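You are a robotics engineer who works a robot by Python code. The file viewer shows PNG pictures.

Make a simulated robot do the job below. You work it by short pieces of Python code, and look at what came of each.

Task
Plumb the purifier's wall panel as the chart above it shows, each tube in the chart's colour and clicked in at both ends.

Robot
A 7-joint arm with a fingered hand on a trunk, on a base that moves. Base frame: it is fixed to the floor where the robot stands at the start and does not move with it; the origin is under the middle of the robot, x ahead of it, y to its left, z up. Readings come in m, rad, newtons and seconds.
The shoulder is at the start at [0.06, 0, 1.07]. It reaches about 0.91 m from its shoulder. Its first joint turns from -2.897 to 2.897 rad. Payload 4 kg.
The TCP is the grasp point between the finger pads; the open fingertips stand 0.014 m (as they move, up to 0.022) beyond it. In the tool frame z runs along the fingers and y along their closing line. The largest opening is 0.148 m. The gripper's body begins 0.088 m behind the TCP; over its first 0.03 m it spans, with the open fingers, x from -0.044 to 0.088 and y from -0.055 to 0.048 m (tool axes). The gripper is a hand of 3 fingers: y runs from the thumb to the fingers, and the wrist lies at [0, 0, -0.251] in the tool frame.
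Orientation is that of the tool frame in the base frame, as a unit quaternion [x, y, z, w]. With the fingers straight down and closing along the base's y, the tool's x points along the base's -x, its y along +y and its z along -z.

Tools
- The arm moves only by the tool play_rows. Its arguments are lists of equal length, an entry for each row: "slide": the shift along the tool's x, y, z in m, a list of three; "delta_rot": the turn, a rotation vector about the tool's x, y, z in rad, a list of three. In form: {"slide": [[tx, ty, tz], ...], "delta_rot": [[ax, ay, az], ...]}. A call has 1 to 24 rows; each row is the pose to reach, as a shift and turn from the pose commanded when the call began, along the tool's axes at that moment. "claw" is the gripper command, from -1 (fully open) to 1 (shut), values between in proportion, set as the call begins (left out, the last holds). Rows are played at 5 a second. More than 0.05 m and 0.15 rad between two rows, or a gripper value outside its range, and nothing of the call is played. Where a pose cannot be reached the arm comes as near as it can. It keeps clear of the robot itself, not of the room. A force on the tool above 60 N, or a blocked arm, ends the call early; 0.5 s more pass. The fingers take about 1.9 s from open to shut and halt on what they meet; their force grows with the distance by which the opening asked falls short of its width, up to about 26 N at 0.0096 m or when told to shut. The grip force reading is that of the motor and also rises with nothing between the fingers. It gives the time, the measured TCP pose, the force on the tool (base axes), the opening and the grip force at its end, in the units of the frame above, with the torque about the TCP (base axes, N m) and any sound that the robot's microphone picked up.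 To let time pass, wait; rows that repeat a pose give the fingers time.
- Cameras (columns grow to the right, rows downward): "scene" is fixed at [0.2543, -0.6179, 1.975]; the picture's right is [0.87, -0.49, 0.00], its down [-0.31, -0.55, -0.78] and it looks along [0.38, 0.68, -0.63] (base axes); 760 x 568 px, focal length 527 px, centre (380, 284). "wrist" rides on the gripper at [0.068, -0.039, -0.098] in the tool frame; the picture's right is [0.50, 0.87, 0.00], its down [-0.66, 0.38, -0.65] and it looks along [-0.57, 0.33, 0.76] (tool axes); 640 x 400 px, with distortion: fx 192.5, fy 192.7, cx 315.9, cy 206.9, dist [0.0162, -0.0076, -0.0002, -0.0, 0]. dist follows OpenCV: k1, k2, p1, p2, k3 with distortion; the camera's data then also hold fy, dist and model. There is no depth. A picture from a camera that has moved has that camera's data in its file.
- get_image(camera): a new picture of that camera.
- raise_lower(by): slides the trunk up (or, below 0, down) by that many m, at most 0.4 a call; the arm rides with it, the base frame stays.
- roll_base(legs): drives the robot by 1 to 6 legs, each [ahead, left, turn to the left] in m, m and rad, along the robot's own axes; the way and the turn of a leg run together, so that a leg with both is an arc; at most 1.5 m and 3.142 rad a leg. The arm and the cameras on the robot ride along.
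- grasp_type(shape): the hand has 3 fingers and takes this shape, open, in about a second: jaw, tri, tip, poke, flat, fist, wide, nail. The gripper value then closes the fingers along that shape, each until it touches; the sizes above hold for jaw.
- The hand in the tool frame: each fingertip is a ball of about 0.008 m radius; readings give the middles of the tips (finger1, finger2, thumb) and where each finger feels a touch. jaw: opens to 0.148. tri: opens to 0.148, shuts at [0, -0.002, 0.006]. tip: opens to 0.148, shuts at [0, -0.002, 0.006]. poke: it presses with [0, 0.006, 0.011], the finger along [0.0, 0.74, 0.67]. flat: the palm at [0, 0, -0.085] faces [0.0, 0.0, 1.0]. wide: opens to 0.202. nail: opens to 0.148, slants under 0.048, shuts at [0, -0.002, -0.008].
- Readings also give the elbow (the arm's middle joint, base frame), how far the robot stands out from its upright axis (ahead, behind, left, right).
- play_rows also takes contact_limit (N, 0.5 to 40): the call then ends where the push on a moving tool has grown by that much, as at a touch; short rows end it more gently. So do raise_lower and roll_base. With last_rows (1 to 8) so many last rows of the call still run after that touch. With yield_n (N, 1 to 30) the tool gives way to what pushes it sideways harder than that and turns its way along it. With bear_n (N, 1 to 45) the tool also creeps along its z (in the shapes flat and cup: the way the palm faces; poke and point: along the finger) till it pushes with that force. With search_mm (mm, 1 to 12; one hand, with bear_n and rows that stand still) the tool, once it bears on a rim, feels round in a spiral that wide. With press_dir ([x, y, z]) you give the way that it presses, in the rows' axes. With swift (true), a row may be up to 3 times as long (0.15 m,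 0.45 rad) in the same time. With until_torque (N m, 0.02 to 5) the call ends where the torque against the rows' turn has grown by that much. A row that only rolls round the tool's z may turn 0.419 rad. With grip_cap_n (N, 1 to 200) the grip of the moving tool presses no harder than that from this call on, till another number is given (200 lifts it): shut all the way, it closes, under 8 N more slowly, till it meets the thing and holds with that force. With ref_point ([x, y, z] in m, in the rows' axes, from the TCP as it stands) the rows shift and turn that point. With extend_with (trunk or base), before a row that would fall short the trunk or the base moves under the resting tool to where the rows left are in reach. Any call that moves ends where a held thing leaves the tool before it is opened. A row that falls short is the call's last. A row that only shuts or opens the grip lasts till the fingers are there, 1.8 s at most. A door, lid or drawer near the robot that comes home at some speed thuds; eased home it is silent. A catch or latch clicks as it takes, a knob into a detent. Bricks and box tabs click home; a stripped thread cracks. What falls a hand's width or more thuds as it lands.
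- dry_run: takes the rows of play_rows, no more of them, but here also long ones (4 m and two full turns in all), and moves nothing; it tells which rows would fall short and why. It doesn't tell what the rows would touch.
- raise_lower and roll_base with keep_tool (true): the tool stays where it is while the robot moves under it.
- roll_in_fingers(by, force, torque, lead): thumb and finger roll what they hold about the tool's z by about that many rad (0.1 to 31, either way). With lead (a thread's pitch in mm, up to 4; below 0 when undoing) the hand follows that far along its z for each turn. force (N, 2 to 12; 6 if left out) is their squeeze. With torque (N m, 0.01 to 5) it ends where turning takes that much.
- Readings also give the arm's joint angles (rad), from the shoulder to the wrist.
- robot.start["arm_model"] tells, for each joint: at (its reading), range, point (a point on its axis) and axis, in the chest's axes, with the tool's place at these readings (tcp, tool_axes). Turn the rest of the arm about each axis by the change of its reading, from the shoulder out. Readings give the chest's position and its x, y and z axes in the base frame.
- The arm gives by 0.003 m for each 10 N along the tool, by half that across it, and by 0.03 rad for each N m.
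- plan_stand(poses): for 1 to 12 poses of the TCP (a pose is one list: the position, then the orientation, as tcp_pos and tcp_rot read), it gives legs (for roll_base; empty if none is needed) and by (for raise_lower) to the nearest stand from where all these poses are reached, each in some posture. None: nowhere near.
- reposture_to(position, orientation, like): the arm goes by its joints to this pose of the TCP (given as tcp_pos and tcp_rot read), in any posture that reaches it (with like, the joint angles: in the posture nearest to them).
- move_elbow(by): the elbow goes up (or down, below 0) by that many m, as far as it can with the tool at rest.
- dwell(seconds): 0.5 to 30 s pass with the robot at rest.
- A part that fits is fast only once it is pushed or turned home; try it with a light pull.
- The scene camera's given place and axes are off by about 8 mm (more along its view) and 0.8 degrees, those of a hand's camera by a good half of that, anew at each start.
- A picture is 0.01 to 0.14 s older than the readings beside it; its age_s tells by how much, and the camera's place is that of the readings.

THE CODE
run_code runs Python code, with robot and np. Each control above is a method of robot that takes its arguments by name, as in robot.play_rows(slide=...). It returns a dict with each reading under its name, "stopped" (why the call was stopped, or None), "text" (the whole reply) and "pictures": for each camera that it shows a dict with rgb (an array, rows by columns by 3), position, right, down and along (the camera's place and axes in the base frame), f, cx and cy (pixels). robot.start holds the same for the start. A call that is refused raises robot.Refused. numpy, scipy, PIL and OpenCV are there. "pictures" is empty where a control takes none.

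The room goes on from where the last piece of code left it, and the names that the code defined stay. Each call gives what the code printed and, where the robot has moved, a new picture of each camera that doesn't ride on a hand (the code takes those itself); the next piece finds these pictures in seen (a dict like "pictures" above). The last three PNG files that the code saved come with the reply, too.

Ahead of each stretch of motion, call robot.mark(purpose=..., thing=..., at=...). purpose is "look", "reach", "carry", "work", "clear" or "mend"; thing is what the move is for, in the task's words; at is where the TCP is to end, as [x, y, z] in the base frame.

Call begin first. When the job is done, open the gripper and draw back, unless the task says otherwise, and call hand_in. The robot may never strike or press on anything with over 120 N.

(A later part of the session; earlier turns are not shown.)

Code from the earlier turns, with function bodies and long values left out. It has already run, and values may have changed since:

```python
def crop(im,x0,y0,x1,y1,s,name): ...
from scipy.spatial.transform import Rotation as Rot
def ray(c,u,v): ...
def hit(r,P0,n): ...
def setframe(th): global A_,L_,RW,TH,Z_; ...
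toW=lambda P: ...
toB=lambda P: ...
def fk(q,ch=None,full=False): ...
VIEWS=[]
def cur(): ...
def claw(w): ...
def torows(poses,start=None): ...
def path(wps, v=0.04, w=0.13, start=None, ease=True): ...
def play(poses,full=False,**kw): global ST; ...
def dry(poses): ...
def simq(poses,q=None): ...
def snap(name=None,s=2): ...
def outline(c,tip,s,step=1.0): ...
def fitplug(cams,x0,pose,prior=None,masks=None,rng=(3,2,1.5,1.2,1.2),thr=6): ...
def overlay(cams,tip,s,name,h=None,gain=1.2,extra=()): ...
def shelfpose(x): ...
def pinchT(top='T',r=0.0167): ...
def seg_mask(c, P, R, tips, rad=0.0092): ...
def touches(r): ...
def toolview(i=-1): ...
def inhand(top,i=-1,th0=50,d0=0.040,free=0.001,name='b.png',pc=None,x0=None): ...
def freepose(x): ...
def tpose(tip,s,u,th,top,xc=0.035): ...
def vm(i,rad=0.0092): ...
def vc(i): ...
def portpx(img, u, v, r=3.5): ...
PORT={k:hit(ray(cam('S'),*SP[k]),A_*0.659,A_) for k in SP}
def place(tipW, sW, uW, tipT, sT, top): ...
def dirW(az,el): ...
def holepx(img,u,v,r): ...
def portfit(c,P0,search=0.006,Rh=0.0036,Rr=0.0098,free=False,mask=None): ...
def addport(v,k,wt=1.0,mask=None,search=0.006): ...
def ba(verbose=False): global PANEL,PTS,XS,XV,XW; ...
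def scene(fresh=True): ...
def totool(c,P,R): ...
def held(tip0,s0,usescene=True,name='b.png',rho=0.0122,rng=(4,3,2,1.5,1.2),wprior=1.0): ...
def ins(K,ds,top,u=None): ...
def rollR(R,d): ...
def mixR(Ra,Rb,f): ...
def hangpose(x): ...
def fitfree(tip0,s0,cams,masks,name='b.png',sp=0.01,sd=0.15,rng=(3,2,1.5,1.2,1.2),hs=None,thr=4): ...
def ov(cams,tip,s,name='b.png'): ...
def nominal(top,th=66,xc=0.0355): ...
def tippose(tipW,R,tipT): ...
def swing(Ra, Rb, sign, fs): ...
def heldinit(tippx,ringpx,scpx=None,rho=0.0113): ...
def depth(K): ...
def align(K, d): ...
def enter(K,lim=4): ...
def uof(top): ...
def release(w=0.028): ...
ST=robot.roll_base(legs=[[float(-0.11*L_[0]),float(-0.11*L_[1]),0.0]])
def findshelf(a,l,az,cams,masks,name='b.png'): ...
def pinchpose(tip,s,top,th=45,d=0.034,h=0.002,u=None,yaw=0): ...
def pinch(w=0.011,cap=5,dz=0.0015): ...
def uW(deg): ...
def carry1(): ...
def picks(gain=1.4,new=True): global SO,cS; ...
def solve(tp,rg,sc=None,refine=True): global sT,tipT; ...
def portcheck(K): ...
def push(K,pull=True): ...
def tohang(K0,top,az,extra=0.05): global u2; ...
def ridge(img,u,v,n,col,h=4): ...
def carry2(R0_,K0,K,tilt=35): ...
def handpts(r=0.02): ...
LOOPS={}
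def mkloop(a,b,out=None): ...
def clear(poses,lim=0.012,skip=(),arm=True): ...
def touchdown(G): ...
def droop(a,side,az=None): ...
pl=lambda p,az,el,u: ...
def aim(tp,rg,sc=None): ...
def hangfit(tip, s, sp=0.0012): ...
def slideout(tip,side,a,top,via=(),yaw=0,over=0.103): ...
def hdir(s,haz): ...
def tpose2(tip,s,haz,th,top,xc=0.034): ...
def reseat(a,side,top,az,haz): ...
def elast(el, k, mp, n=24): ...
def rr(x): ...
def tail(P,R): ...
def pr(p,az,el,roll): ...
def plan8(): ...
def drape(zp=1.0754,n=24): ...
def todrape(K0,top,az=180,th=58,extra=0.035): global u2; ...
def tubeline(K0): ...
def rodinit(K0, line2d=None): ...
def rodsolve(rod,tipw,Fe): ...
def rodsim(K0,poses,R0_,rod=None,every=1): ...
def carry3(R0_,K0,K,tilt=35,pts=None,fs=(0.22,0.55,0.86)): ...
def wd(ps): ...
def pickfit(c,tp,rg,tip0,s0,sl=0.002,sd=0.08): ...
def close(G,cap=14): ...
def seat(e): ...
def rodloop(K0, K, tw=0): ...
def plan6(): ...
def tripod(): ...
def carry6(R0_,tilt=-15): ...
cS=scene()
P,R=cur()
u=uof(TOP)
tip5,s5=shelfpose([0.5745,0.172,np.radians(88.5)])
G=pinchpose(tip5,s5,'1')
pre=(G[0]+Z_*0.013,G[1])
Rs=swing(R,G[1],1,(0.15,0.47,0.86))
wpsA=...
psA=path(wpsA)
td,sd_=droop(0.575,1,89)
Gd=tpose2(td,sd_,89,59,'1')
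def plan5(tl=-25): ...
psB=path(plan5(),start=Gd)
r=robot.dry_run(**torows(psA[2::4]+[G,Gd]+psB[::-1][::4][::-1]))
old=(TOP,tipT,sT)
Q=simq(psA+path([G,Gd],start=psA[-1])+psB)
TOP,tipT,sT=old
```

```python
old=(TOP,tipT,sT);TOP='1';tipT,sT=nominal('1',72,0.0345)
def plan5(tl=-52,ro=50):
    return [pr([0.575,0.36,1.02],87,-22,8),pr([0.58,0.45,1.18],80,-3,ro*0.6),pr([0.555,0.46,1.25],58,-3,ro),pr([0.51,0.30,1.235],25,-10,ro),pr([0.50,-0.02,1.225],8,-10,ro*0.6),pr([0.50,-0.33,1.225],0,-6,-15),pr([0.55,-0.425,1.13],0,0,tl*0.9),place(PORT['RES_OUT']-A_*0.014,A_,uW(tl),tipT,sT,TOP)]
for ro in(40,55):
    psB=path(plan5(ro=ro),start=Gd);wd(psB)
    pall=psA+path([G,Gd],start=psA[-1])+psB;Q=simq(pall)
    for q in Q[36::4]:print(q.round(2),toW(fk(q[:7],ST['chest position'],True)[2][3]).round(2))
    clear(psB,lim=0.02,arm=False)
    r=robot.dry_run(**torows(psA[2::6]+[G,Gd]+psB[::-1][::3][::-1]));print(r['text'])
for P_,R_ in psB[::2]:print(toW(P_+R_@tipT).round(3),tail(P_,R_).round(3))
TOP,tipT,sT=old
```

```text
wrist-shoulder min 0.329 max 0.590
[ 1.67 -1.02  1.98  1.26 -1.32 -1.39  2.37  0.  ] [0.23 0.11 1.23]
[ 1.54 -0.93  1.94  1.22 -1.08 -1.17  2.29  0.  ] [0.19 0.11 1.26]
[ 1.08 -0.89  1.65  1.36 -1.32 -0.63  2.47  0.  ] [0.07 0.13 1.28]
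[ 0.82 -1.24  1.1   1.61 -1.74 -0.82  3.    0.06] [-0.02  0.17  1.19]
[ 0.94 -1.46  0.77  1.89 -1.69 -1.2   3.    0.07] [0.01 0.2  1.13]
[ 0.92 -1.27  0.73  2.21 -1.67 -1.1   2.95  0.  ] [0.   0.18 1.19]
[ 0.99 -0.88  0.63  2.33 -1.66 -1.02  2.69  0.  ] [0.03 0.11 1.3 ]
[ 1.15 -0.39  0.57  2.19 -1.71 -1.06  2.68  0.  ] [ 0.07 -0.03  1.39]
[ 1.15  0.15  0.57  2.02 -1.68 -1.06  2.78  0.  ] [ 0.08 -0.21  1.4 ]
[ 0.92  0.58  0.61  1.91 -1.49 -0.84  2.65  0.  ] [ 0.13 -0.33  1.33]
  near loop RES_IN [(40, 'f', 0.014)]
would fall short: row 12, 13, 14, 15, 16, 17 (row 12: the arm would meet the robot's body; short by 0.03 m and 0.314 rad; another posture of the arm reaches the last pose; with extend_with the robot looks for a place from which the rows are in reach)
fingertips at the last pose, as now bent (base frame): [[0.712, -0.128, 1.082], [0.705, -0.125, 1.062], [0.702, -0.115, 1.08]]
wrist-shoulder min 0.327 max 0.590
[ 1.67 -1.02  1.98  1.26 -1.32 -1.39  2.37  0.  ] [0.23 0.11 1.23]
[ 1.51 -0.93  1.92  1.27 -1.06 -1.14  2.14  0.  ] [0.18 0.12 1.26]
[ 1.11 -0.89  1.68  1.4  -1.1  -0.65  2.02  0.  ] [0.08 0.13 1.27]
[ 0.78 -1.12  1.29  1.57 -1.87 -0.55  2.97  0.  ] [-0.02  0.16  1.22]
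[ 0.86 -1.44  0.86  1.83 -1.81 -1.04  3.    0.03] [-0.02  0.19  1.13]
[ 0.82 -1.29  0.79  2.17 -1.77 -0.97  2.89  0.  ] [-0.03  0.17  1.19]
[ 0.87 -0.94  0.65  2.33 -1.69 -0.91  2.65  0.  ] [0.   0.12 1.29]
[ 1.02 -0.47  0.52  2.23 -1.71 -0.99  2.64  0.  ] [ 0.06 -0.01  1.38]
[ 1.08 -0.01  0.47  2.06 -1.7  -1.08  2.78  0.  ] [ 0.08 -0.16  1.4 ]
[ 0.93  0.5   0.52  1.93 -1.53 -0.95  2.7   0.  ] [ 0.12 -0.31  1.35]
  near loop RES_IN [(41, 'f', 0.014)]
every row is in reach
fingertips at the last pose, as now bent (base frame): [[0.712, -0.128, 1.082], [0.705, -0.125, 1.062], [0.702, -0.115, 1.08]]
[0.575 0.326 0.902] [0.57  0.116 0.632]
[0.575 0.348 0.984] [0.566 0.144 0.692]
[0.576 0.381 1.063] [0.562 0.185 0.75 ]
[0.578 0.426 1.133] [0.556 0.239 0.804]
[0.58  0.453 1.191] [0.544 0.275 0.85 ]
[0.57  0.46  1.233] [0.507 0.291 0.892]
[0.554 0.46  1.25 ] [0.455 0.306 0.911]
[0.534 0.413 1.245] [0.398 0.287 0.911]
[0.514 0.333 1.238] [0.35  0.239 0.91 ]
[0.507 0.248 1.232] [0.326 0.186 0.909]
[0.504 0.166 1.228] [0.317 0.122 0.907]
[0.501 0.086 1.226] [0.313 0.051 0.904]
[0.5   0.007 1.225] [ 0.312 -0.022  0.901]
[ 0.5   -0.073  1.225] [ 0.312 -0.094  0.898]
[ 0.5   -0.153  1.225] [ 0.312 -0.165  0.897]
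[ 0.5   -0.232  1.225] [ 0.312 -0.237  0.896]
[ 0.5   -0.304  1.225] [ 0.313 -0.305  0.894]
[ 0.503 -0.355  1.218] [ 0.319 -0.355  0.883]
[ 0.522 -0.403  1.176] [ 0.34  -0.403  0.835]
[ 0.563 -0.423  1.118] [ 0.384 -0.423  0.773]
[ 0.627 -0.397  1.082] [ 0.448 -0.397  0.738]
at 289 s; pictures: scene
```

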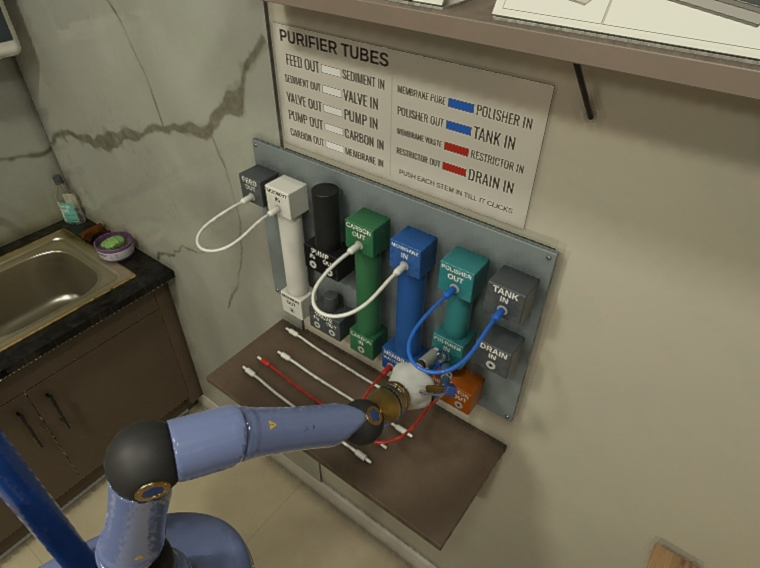

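```python
old=(TOP,tipT,sT);TOP='1';tipT,sT=nominal('1',72,0.0345)
def plan5(tl=-52):
    return [pr([0.575,0.36,1.02],87,-22,8),pr([0.575,0.445,1.17],82,-4,28),pr([0.53,0.44,1.225],66,-4,42),pr([0.475,0.28,1.21],52,-8,42),pr([0.475,0.0,1.20],35,-10,28),pr([0.49,-0.30,1.21],10,-6,-8),pr([0.55,-0.42,1.125],0,0,tl*0.85),place(PORT['RES_OUT']-A_*0.014,A_,uW(tl),tipT,sT,TOP)]
psB=path(plan5(),start=Gd);wd(psB)
pall=psA+path([G,Gd],start=psA[-1])+psB;Q=simq(pall)
for q in Q[36::4]:print(q.round(2),toW(fk(q[:7],ST['chest position'],True)[2][3]).round(2))
clear(pall,lim=0.02)
r=robot.dry_run(**torows(psA[2::6]+[G,Gd]+psB[::-1][::3][::-1]));print(r['text'])
for P_,R_ in psB[::2]:print(toW(P_+R_@tipT).round(3),tail(P_,R_).round(3))
TOP,tipT,sT=old
```

```text
wrist-shoulder min 0.309 max 0.590
[ 1.67 -1.02  1.98  1.26 -1.32 -1.39  2.37  0.  ] [0.23 0.11 1.23]
[ 1.53 -0.93  1.93  1.25 -1.07 -1.18  2.18  0.  ] [0.19 0.11 1.26]
[ 0.87 -0.79  1.58  1.68 -1.19 -0.62  2.1   0.  ] [0.02 0.11 1.3 ]
[ 0.38 -0.61  1.17  2.11 -1.36 -0.51  2.05  0.  ] [-0.05  0.02  1.35]
[ 0.22 -0.63  0.7   2.33 -1.59 -0.66  2.14  0.  ] [-0.07 -0.01  1.36]
[ 0.33 -0.59  0.35  2.39 -1.75 -0.85  2.22  0.  ] [-0.05 -0.02  1.37]
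[ 0.53 -0.37  0.14  2.27 -1.85 -0.98  2.38  0.  ] [ 0.01 -0.06  1.39]
[ 0.63 -0.07  0.03  2.11 -1.76 -1.1   2.62  0.  ] [ 0.06 -0.14  1.41]
[ 0.63  0.36  0.05  1.98 -1.49 -1.15  2.69  0.  ] [ 0.14 -0.26  1.37]
  near POL_OUT [(0, 'f', 0.015)]
  near loop MEM_PURE [(0, 'f', 0.006)]
  near shelf [(25, 'f', 0.019), (26, 'f', 0.013), (27, 'f', -0.005), (28, 'f', -0.01), (29, 'f', -0.01), (30, 'f', -0.01), (31, 'f', -0.003), (32, 'f', 0.008)]
  near loop RES_IN [(71, 'f', 0.014)]
every row is in reach
fingertips at the last pose, as now bent (base frame): [[0.712, -0.128, 1.082], [0.705, -0.125, 1.062], [0.702, -0.115, 1.08]]
[0.575 0.326 0.902] [0.57  0.116 0.632]
[0.575 0.347 0.983] [0.566 0.144 0.692]
[0.575 0.382 1.061] [0.564 0.186 0.748]
[0.574 0.429 1.13 ] [0.559 0.242 0.8  ]
[0.569 0.444 1.191] [0.532 0.266 0.853]
[0.531 0.44  1.225] [0.458 0.272 0.888]
[0.497 0.381 1.219] [0.397 0.226 0.885]
[0.477 0.305 1.212] [0.365 0.155 0.881]
[0.474 0.225 1.207] [0.35  0.082 0.88 ]
[0.473 0.145 1.203] [0.338 0.012 0.878]
[0.474 0.065 1.201] [ 0.327 -0.057  0.876]
[ 0.475 -0.016  1.2  ] [ 0.317 -0.122  0.875]
[ 0.479 -0.098  1.202] [ 0.31  -0.184  0.875]
[ 0.482 -0.18   1.205] [ 0.305 -0.245  0.877]
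[ 0.487 -0.259  1.209] [ 0.305 -0.303  0.878]
[ 0.492 -0.318  1.208] [ 0.31  -0.345  0.874]
[ 0.507 -0.37   1.185] [ 0.325 -0.384  0.846]
[ 0.534 -0.414  1.143] [ 0.355 -0.417  0.799]
[ 0.593 -0.41   1.098] [ 0.415 -0.41   0.753]
[ 0.642 -0.387  1.075] [ 0.463 -0.387  0.731]
at 289 s; pictures: scene
```

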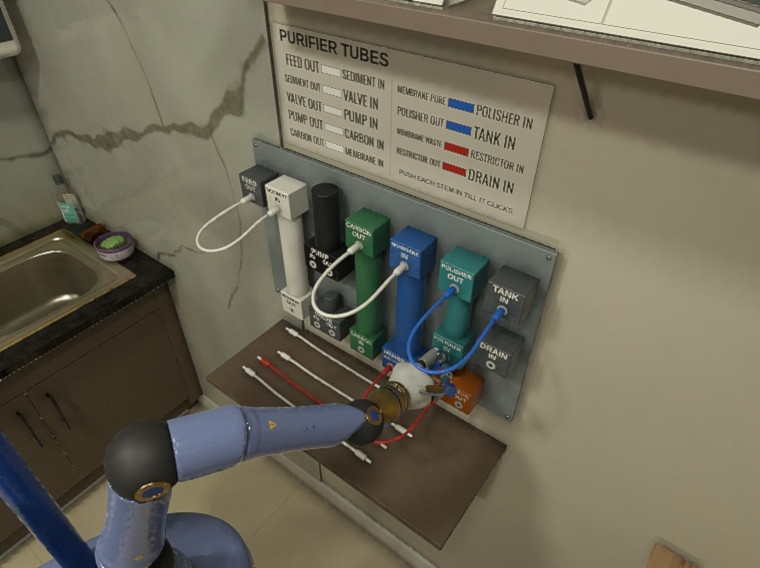

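```python
P,R=cur();u=uof(TOP)
robot.mark(purpose='clear',thing='blue tube in POLISHER IN',at=(P+u*0.035-A_*0.03).tolist())
r=play([(P-A_*0.001*i,R) for i in(0,0,1)],claw=claw(0.026));print(ST['fingertips']);P,R=cur()
G=pinchpose(tip5,s5,'1');pre=(G[0]+Z_*0.015,G[1]);Rs=swing(R,G[1],1,(0.15,0.47,0.86))
wpsA=[(P+u*0.035-A_*0.03,R),(toB([0.535,-0.255,1.228]),Rs[0]),(toB([0.495,-0.08,1.11]),Rs[1]),(toB([0.55,0.095,0.995]),Rs[2]),pre]
robot.mark(purpose='reach',thing='red tube',at=G[0].tolist())
psA=path(wpsA);r=play(psA);snap('a.png')
tip,s=findshelf(0.5745,0.172,88.5,[vc(-1)],[vm(-1)]);TOP='1'
```

```text
t 292.4 stopped None | W [ 0.627  -0.3481  1.199 ] F(W) [ 0.4  0.7 -0.1] M [-0.02 -0.   -0.01] w 0.0267 gf 0.0 q [0.791, 0.211, 0.712, 1.916, -1.251, -0.421, -2.19]
    joints allow a turn about the tool's z of : [6.283, -0.873]
[[0.0177, 0.0105, 0.0064], [-0.0185, 0.0113, 0.0058], [0.0007, -0.0215, 0.0067]]
turn [-80.  84. 141.]
t 296.3 stopped None | W [ 0.4945 -0.0656  1.1017] F(W) [-0.1  0.  -0.5] M [-0.02 -0.01  0.04] w 0.0271 gf 0.1 q [1.375, -1.059, 1.141, 1.864, -2.077, -1.415, 0.759]
    joints allow a turn about the tool's z of : [2.269, -4.363]
t 299.3 stopped None | W [0.5733 0.1398 0.9535] F(W) [-0.8 -0.4 -0.6] M [-0.02 -0.01  0.  ] w 0.0271 gf 0.1 q [1.859, -1.117, 1.911, 1.532, -1.367, -1.689, 2.084]
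    joints allow a turn about the tool's z of : [0.873, -5.236]
fit n [102] rms 0.26 sd [0.0001 0.0001 0.0034]
shelf plug [0.5765 0.1702] 87.8
at 299 s; pictures: scene, a.png, b.png
```

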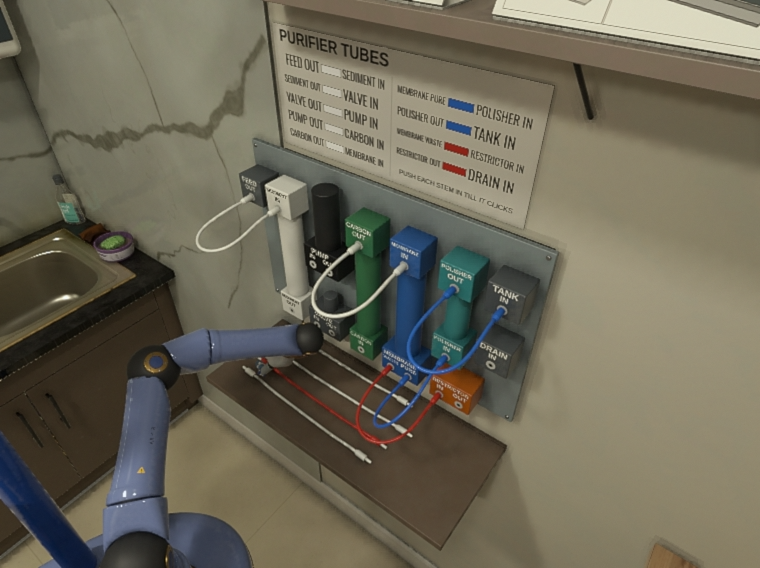

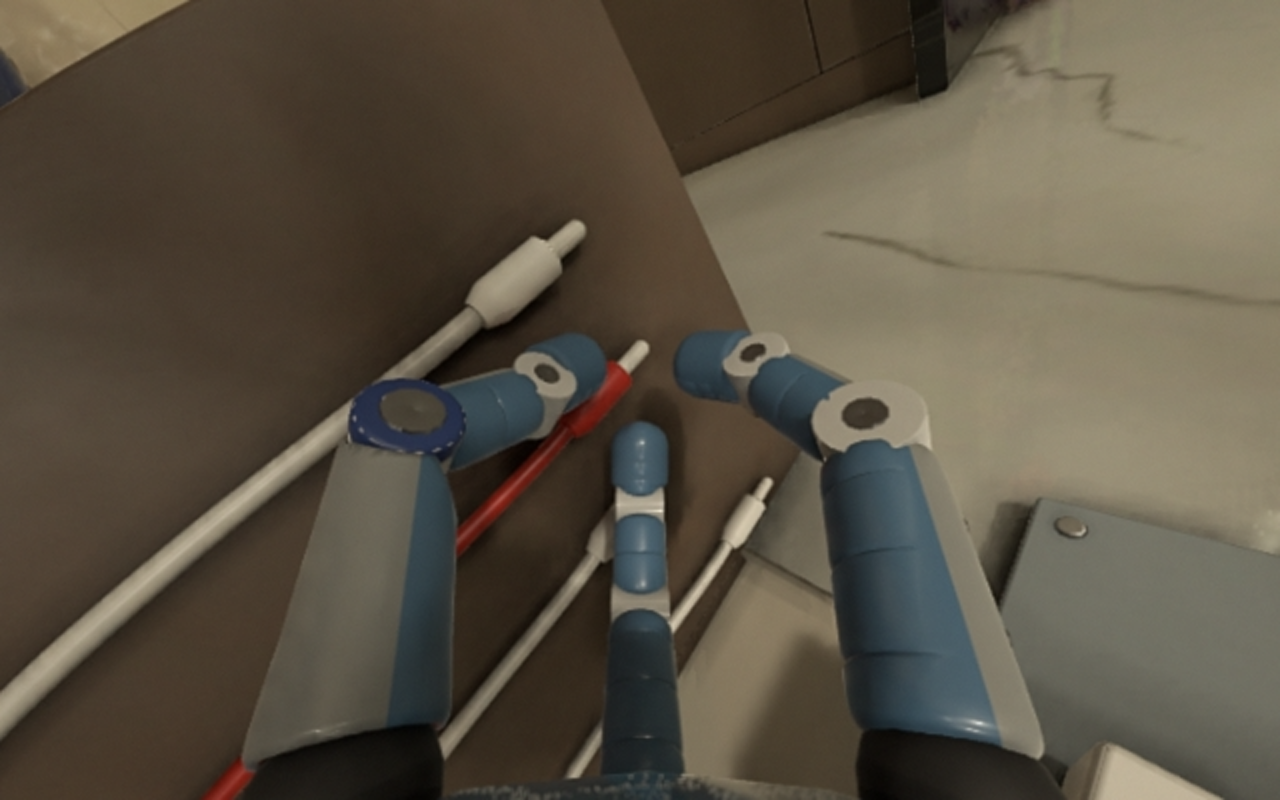

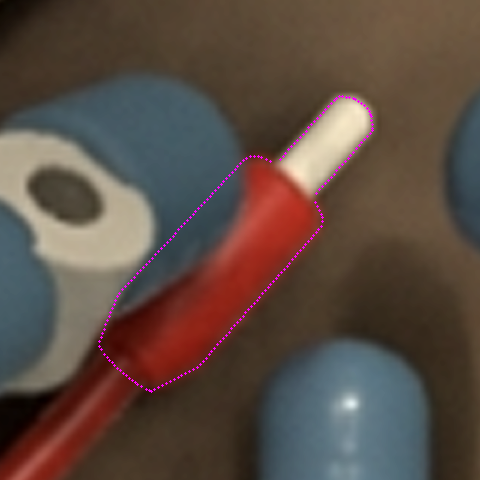

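```python
G=pinchpose(tip,s,'1',d=0.032)
robot.mark(purpose='reach',thing='red tube collar',at=G[0].tolist())
touchdown(G);pinch(0.011,cap=6)
T=np.array(ST['fingertips']);print('gap',np.linalg.norm(T[1]-T[2]));crop(VIEWS[-1]['rgb'],0,0,640,400,2,'a.png')
```

```text
t 300.9 stopped stopped in row 5: the force on the tool changed by as much as was asked; the commanded pose now lies on the row's line, as far along as the tool got | W [0.5749 0.1397 0.9417] F(W) [ 0.9 -0.   1.3] M [-0.02  0.01  0.01] w 0.026 gf 0.1 q [1.854, -1.134, 1.916, 1.541, -1.354, -1.667, 2.07]
    touch : [None, None, [-0.0054, -0.022, 0.0146]]
    joints allow a turn about the tool's z of : [0.873, -5.061]
    stopped in row 5 : the force on the tool changed by as much as was asked; the commanded pose now lies on the row's line, as far along as the tool got
tips W [[0.5757, 0.1588, 0.9517], [0.5939, 0.1358, 0.9304], [0.5577, 0.1377, 0.9302]]
t 302.5 stopped None | W [0.5746 0.1391 0.9399] F(W) [ 0.  -0.4  0.1] M [ 0.04 -0.04 -0.01] w 0.0119 gf 2.7 q [1.854, -1.138, 1.918, 1.541, -1.351, -1.665, 2.068]
    touch : [None, [-0.0104, 0.0023, 0.0087], [-0.0042, -0.0098, 0.008]]
    joints allow a turn about the tool's z of : [0.873, -5.061]
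tips [[0.0085, 0.0033, 0.0031], [-0.012, 0.0085, 0.0055], [0.0, -0.0125, 0.0059]] W [[0.5735, 0.1477, 0.9441], [0.588, 0.1381, 0.9317], [0.5638, 0.1392, 0.9313]]
gap 0.02419008061168875
at 303 s; pictures: scene, a.png
```

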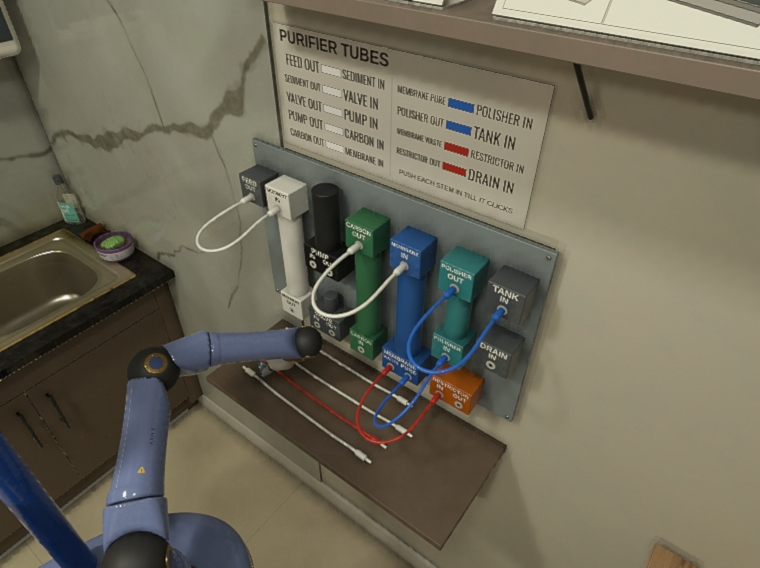

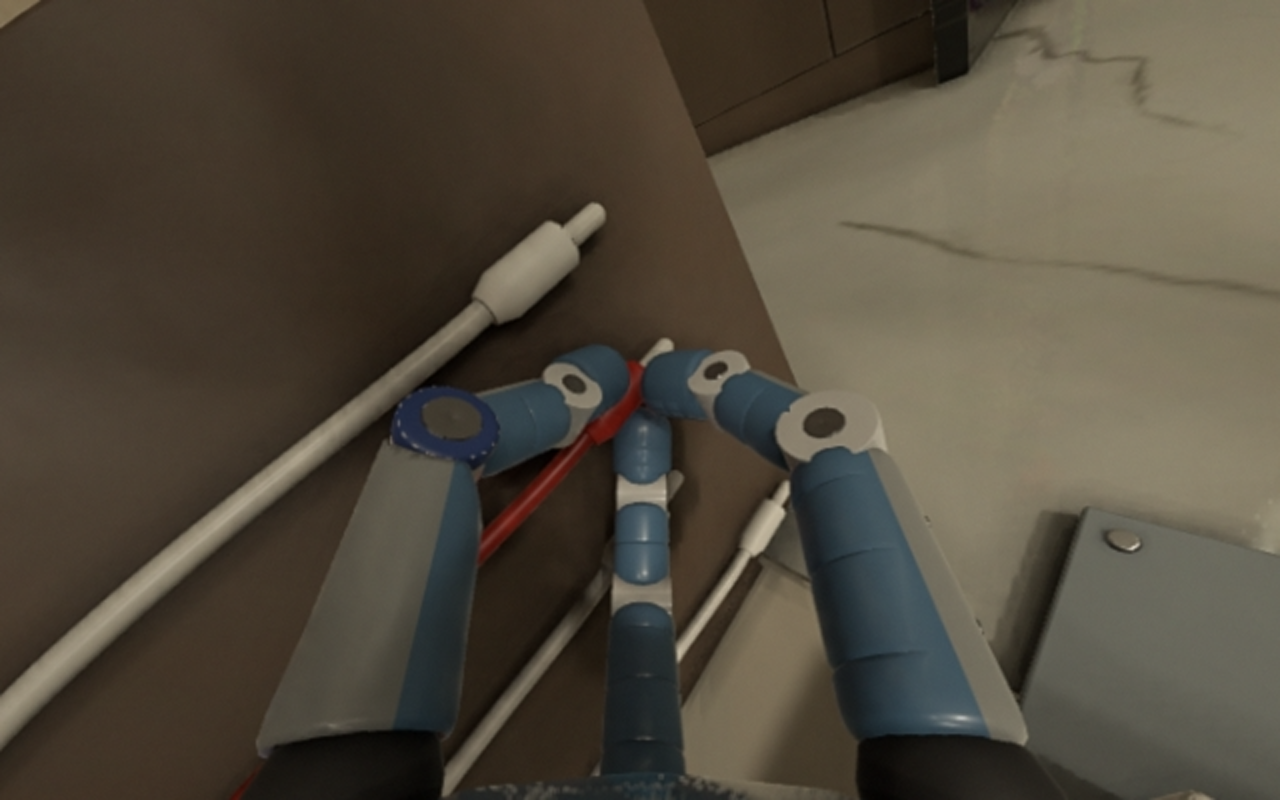

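```python
r=slideout(tip,1,0.578,'1',over=0.107);crop(VIEWS[-1]['rgb'],0,0,640,400,2,'a.png')
```

```text
all clear
t 304.3 stopped stopped in row 7: the held thing left the tool; the commanded pose is now the measured one | W [0.5758 0.2804 0.9418] F(W) [ 0.7 -0.5  0.2] M [0.01 0.01 0.01] w 0.0108 gf 0.1 q [1.723, -1.19, 1.957, 1.302, -1.276, -1.482, 2.363]
    joints allow a turn about the tool's z of : [0.524, -5.411]
    stopped in row 7 : the held thing left the tool; the commanded pose is now the measured one
[[0.0111, 0.0069, 0.0058], [-0.0108, 0.007, 0.0047], [0.0, -0.0125, 0.0059]]
at 304 s; pictures: scene, a.png
```

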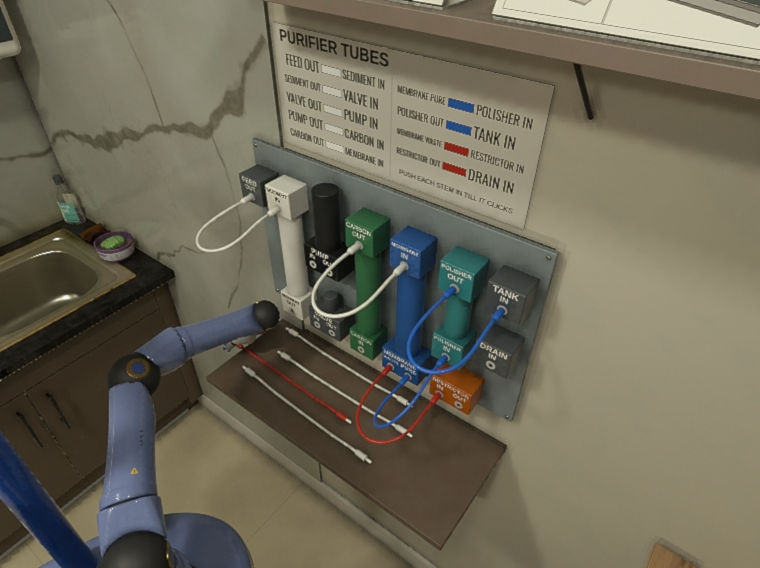

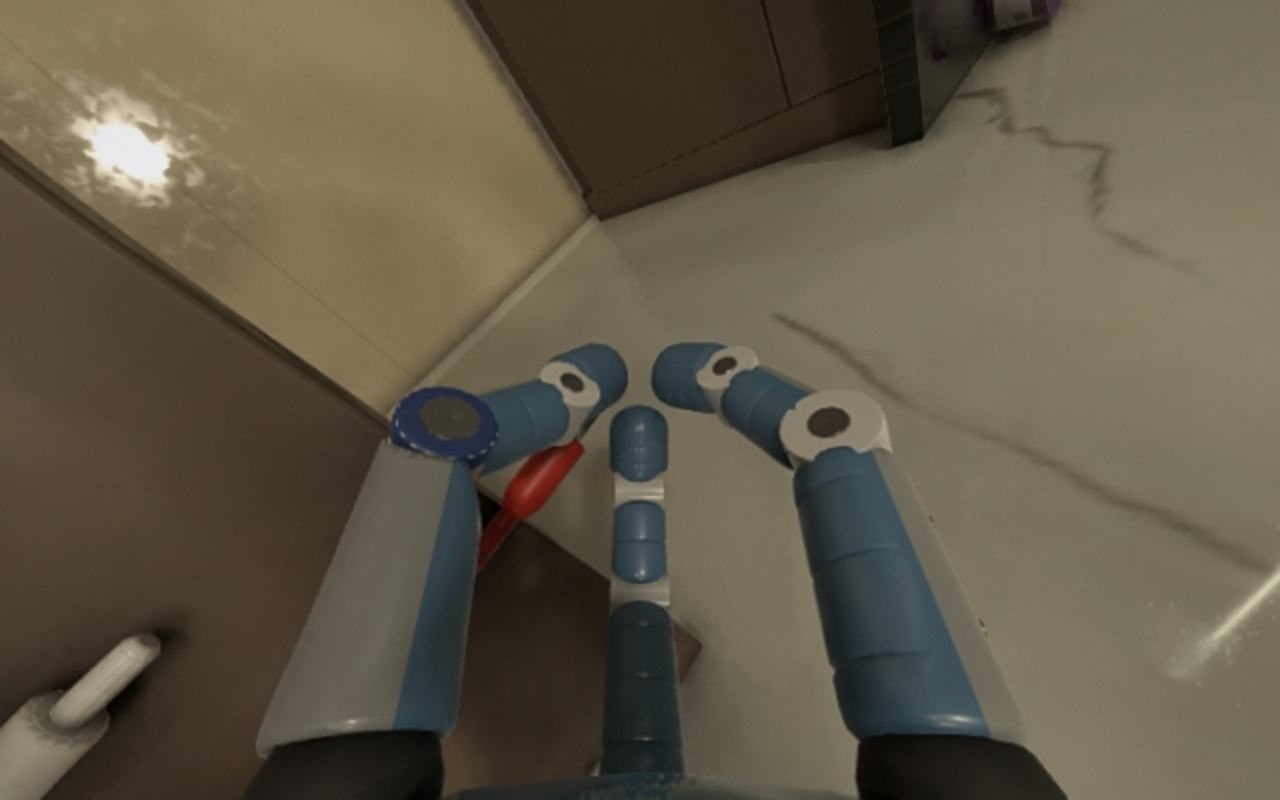

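```python
cS=scene();c=vc(-1)
rg=hit(ray(c,517/2,512/2),Z_*0.9245,Z_);fr=hit(ray(c,574/2,444/2),Z_*0.9205,Z_);print(toW(rg),toW(fr))
s=dirW(88,-7);tip=rg+0.046*s
tip,s=fitfree(tip,s,[c,cS],[vm(-1,0.0115),None],sp=0.002,sd=0.05,rng=(3,2,1.5,1.2))
for h in(0.0,-0.001):
    G=pinchpose(tip,s,'1',th=42,d=0.030,h=h);print(toW(G[0]));clear([G],lim=0.02,arm=False)
G0=pinchpose(*shelfpose([0.5765,0.17,np.radians(88)]),'1',d=0.032);clear([(G0[0]+Z_*(0.9417-G0[0][2]),G0[1])],lim=0.02,arm=False)
```

```text
[0.5762 0.2336 0.9245] [0.5789 0.2618 0.9205]
fit n [84, 42] rms 0.27 sd [0.0005 0.0002 0.0006 0.0232 0.0182]
tip W [0.5778 0.2779 0.9166] dir W [ 0.0611  0.9872 -0.1474]
[0.5762 0.2516 0.9305]
  near shelf [(0, 'f', -0.002)]
[0.5762 0.2516 0.9295]
  near shelf [(0, 'f', -0.003)]
  near shelf [(0, 'f', 0.002)]
at 304 s; pictures: b.png
```

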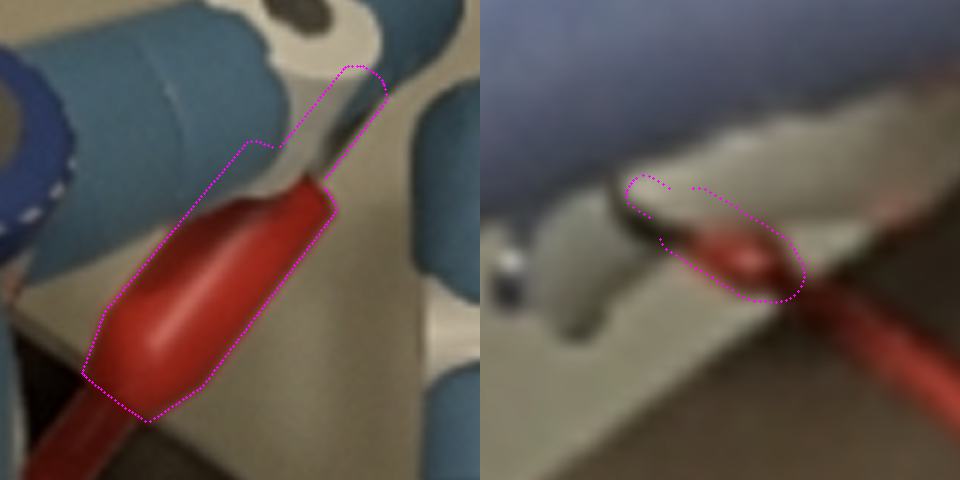

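```python
s=dirW(88,-8.5)
for th in(42,38,34):
    for d in(0.028,0.025):
        G=pinchpose(tip,s,'1',th=th,d=d,h=0.0003);print(th,d,toW(G[0]).round(4),end='');clear([G],lim=0.02,arm=False)
```

```text
42 0.028 [0.577  0.2535 0.9305]  near shelf [(0, 'f', -0.001)]
42 0.025 [0.5771 0.2565 0.9301]  near shelf [(0, 'f', -0.001)]
38 0.028 [0.577  0.2542 0.9302]  near shelf [(0, 'f', -0.0)]
38 0.025 [0.5771 0.2572 0.9298]  near shelf [(0, 'f', 0.001)]
34 0.028 [0.577  0.2548 0.9299]  near shelf [(0, 'f', 0.001)]
34 0.025 [0.5771 0.2578 0.9295]  near shelf [(0, 'f', 0.002)]
at 304 s; pictures: none, as the robot has not moved
```

```python
G=pinchpose(tip,s,'1',th=34,d=0.026,h=0.0003)
robot.mark(purpose='mend',thing='red tube collar',at=G[0].tolist())
r=play(path([(G[0]+Z_*0.011,G[1])],v=0.012,w=0.11),claw=claw(0.025));snap()
t_,s_=fitfree(tip,s,[vc(-1)],[vm(-1)],sp=0.001,sd=0.03,rng=(3,2,1.5,1.2))
G=(pinchpose((tip+t_)/2,s,'1',th=34,d=0.026,h=0.0003)[0],G[1])
r=play([(G[0]+Z_*d,G[1]) for d in(0.008,0.004,0.001,0.0)],contact_limit=2.0)
P,R=cur();print('tips W',toW(P+np.array(ST['fingertips'])@R.T).round(4).tolist())
pinch(0.010,cap=6,dz=0.001);T=np.array(ST['fingertips']);print('gap',np.linalg.norm(T[1]-T[2]));crop(VIEWS[-1]['rgb'],0,0,640,400,2,'a.png')
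```

```text
t 305.8 stopped None | W [0.5785 0.2562 0.9407] F(W) [-0.1 -0.1  0.4] M [-0.02  0.04  0.01] w 0.0254 gf 0.0 q [1.705, -1.237, 1.806, 1.115, -1.527, -1.522, 2.602]
    joints allow a turn about the tool's z of : [0.349, -5.585]
fit n [106] rms 0.36 sd [0.0003 0.0002 0.0007 0.031  0.0241]
tip W [0.5773 0.2783 0.9182] dir W [ 0.0073  0.9964 -0.0847]
t 306.9 stopped None | W [0.5753 0.2569 0.9299] F(W) [0.8 0.2 0. ] M [0.01 0.01 0.02] w 0.0254 gf 0.1 q [1.696, -1.25, 1.813, 1.134, -1.517, -1.508, 2.588]
    joints allow a turn about the tool's z of : [0.349, -5.585]
tips W [[0.5752, 0.2783, 0.9334], [0.5923, 0.2499, 0.9204], [0.5581, 0.2503, 0.9203]]
t 308.5 stopped None | W [0.5759 0.2568 0.9289] F(W) [ 1.4 -0.8 -1. ] M [-0.   -0.03  0.02] w 0.0132 gf 4.2 q [1.695, -1.251, 1.813, 1.138, -1.517, -1.506, 2.585]
    touch : [[0.0036, 0.0031, 0.0067], [-0.0098, 0.0026, 0.0047], [-0.003, -0.0078, 0.0063]]
    joints allow a turn about the tool's z of : [0.349, -5.585]
tips [[0.0092, 0.0055, 0.0044], [-0.0137, 0.008, 0.0048], [-0.0003, -0.0131, 0.0054]] W [[0.5765, 0.2684, 0.9295], [0.5895, 0.2513, 0.9212], [0.5646, 0.2534, 0.9211]]
gap 0.02500259986481406
at 309 s; pictures: scene, b.png, a.png
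```

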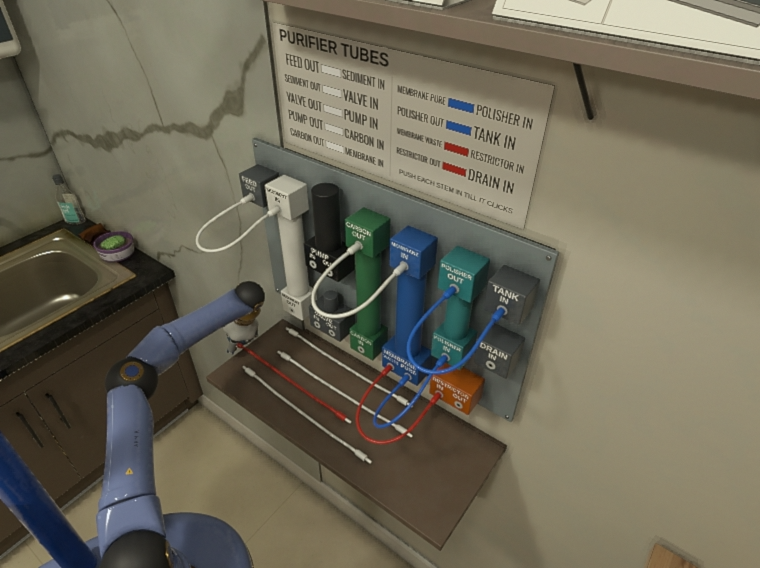

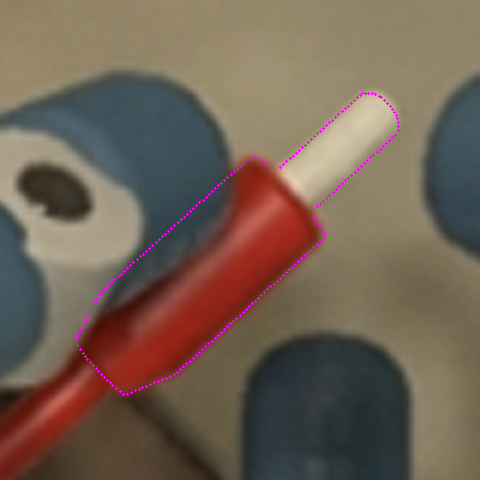

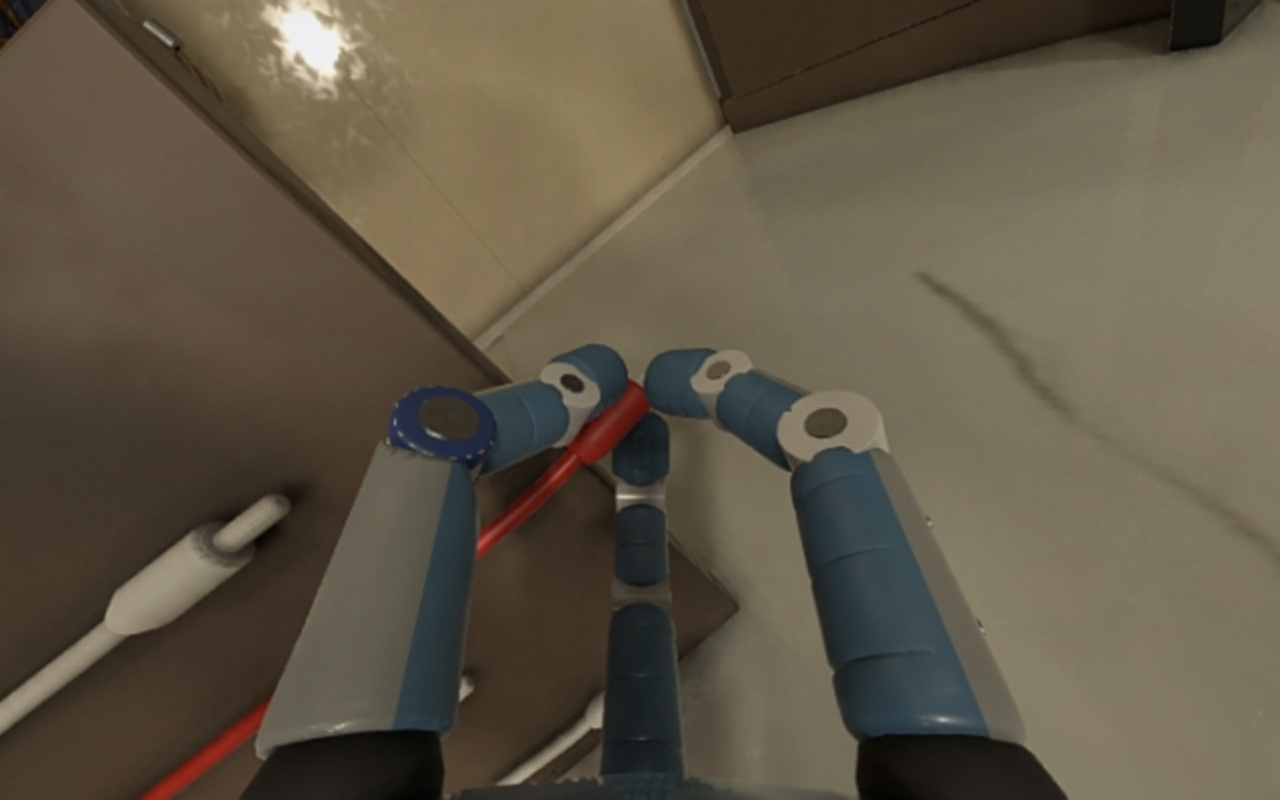

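```python
P,R=cur();E=P+toB([0.001,0.055,-0.003])
robot.mark(purpose='carry',thing='red tube end over the shelf edge',at=E.tolist())
r=play(path([(E,R)],v=0.02));print(ST['fingertips'])
if not r['stopped']:
    tip,s,G=reseat(0.578,1,'1',89,89);ov([vc(-1),scene()],tip,s,'b.png')
```

```text
t 310.5 stopped None | W [0.5755 0.3126 0.9246] F(W) [ 0.7  0.  -0.1] M [ 0.01 -0.03  0.02] w 0.0128 gf 6.3 q [1.716, -1.3, 1.822, 0.935, -1.492, -1.466, 2.752]
    touch : [[0.0054, 0.0035, 0.0099], [-0.0096, 0.0019, 0.0052], [-0.0026, -0.0087, 0.0055]]
    joints allow a turn about the tool's z of : [0.175, -5.76]
[[0.0092, 0.0055, 0.0044], [-0.0129, 0.0065, 0.0049], [-0.0003, -0.0131, 0.0054]]
  all clear
t 313.0 stopped None | W [0.5787 0.2929 0.9089] F(W) [ 0.5 -0.2  0.4] M [-0.02 -0.01  0.  ] w 0.0325 gf 0.1 q [1.71, -1.283, 1.887, 1.127, -1.384, -1.45, 2.527]
    joints allow a turn about the tool's z of : [0.349, -5.585]
fit n [137] rms 0.29 sd [0.0002 0.0002 0.0004 0.0095 0.0062]
tip W [0.5769 0.3265 0.8863] dir W [ 0.0285  0.9131 -0.4067]
corr [-0.0028 -0.0008 -0.0038]
at 313 s; pictures: scene, a.png, b.png
```

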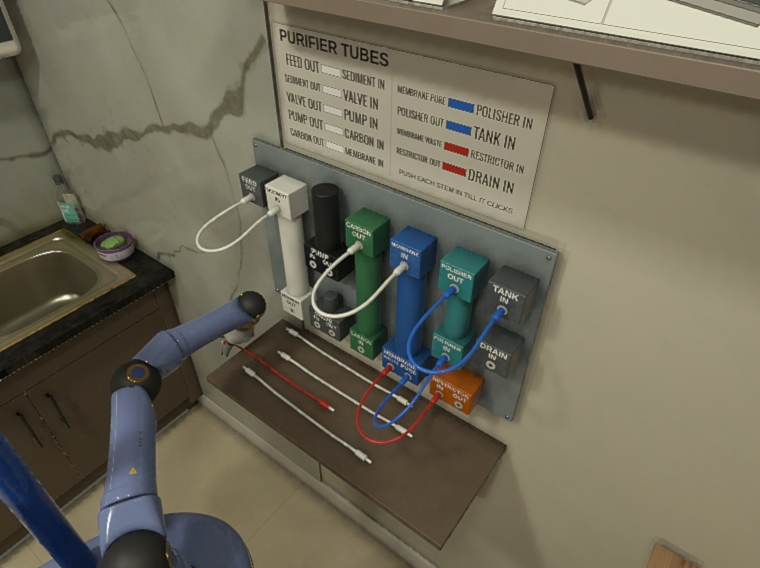

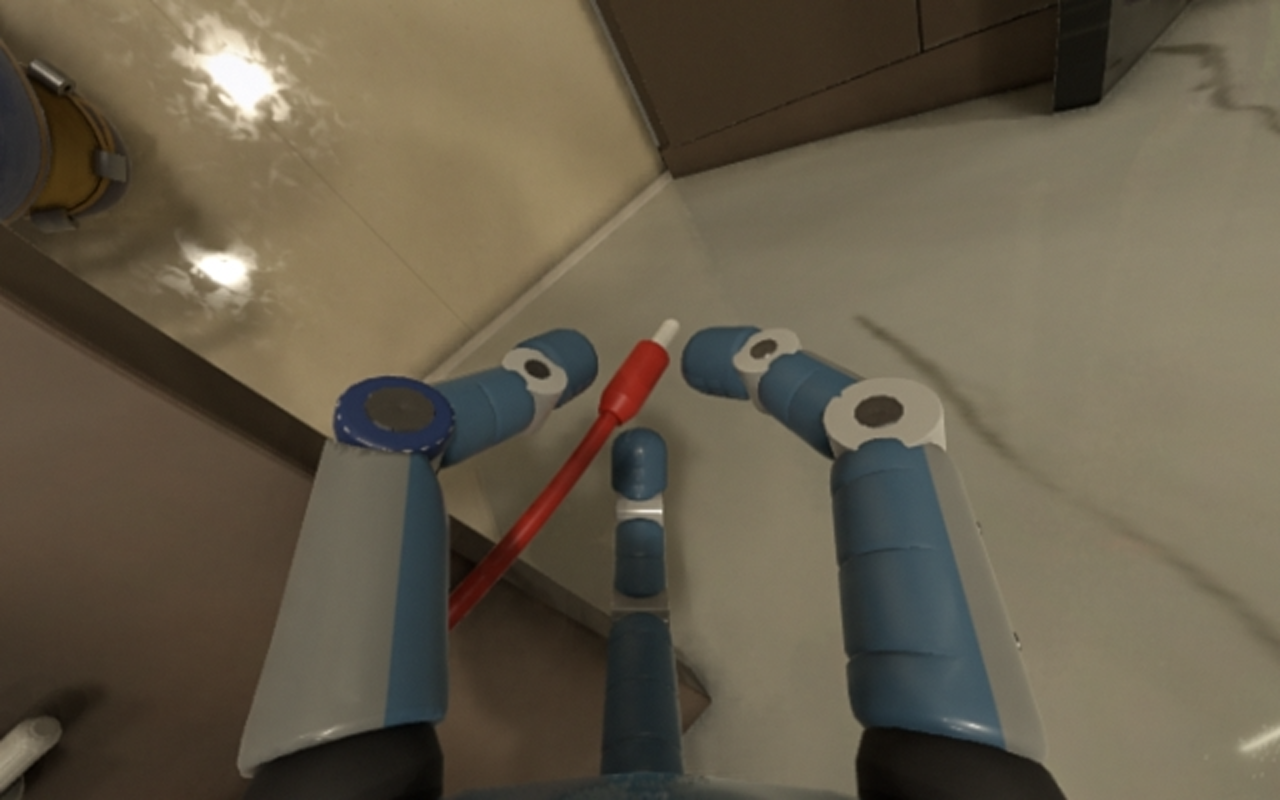

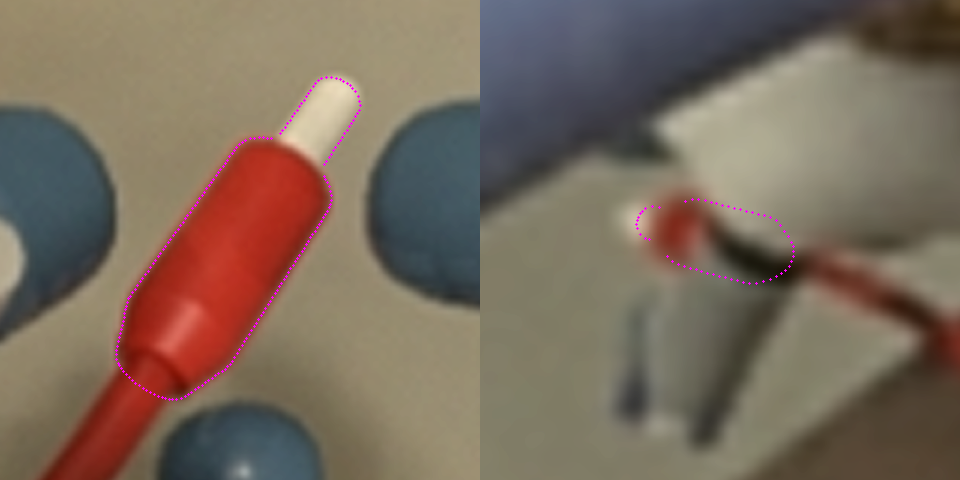

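```python
TOP='1';K='RES_OUT';tipT,sT=nominal('1',72,0.0345)
G=tpose2(tip+L_*0.001,s,89,58,'1');G=(G[0]-Z_*0.0005,G[1]);clear([G],lim=0.02)
def plan5(tl=-52):
    return [pr([0.577,0.37,1.01],88,-22,8),pr([0.575,0.47,1.15],84,-2,26),pr([0.555,0.51,1.245],76,7,42),pr([0.475,0.42,1.225],60,-2,44),pr([0.465,0.24,1.205],50,-8,42),pr([0.475,0.0,1.20],35,-10,28),pr([0.49,-0.30,1.21],10,-6,-8),pr([0.55,-0.42,1.125],0,0,tl*0.85),place(PORT['RES_OUT']-A_*0.014,A_,uW(tl),tipT,sT,TOP)]
psB=path(plan5(),start=G);wd(psB);clear(psB,lim=0.03);r=dry(psB);print(simq(psB)[::4].round(2))
for P_,R_ in psB[:24:2]:print(toW(P_+R_@tipT).round(3),tail(P_,R_).round(3))
```

```text
near shelf [(0, 'f', 0.006)]
wrist-shoulder min 0.311 max 0.591
  near shelf [(0, 'f', 0.018)]
  near loop MEM_PURE [(38, 'f', 0.027)]
  near loop RES_IN [(39, 'f', 0.026), (40, 'f', 0.014)]
41 rows; dry: would fall short: row 7, 8 (row 7: the arm would meet the robot's body; short by 0.028 m and 0.07 rad; another posture of the arm reaches the last pose; with extend_with the robot looks for a place from which the rows are in reach)
fingertips at the last pose, as now bent (base frame): [[0.726, -0.132, 1.092], [0.71, -0.123, 1.054], [0.7, -0.099, 1.086]]
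[[ 1.7  -1.25  1.91  1.17 -1.36 -1.44  2.49  0.  ]
 [ 1.66 -1.06  1.95  1.19 -1.19 -1.39  2.36  0.  ]
 [ 1.49 -0.99  1.92  1.2  -0.89 -1.08  2.09  0.  ]
 [ 0.91 -0.82  1.67  1.64 -0.89 -0.65  1.86  0.  ]
 [ 0.38 -0.52  1.33  2.04 -1.27 -0.33  1.92  0.  ]
 [ 0.06 -0.54  0.73  2.31 -1.49 -0.48  2.    0.  ]
 [ 0.16 -0.58  0.37  2.39 -1.75 -0.72  2.21  0.  ]
 [ 0.37 -0.43  0.13  2.31 -1.87 -0.9   2.35  0.  ]
 [ 0.51 -0.15 -0.03  2.13 -1.82 -1.06  2.59  0.  ]
 [ 0.56  0.25 -0.07  2.01 -1.55 -1.18  2.68  0.  ]
 [ 0.45  0.53  0.08  1.89 -1.31 -1.05  2.68  0.  ]]
[0.577 0.328 0.9  ] [0.572 0.12  0.626]
[0.577 0.356 0.98 ] [0.571 0.153 0.686]
[0.577 0.398 1.054] [0.568 0.202 0.74 ]
[0.576 0.45  1.119] [0.561 0.265 0.787]
[0.572 0.488 1.188] [0.547 0.314 0.84 ]
[0.553 0.509 1.245] [0.51  0.346 0.888]
[0.498 0.462 1.234] [0.425 0.302 0.885]
[0.472 0.39  1.22 ] [0.372 0.236 0.884]
[0.466 0.31  1.21 ] [0.352 0.162 0.879]
[0.465 0.231 1.205] [0.343 0.088 0.876]
[0.468 0.151 1.202] [0.336 0.016 0.875]
[0.472 0.07  1.201] [ 0.327 -0.053  0.875]
at 313 s; pictures: scene
```

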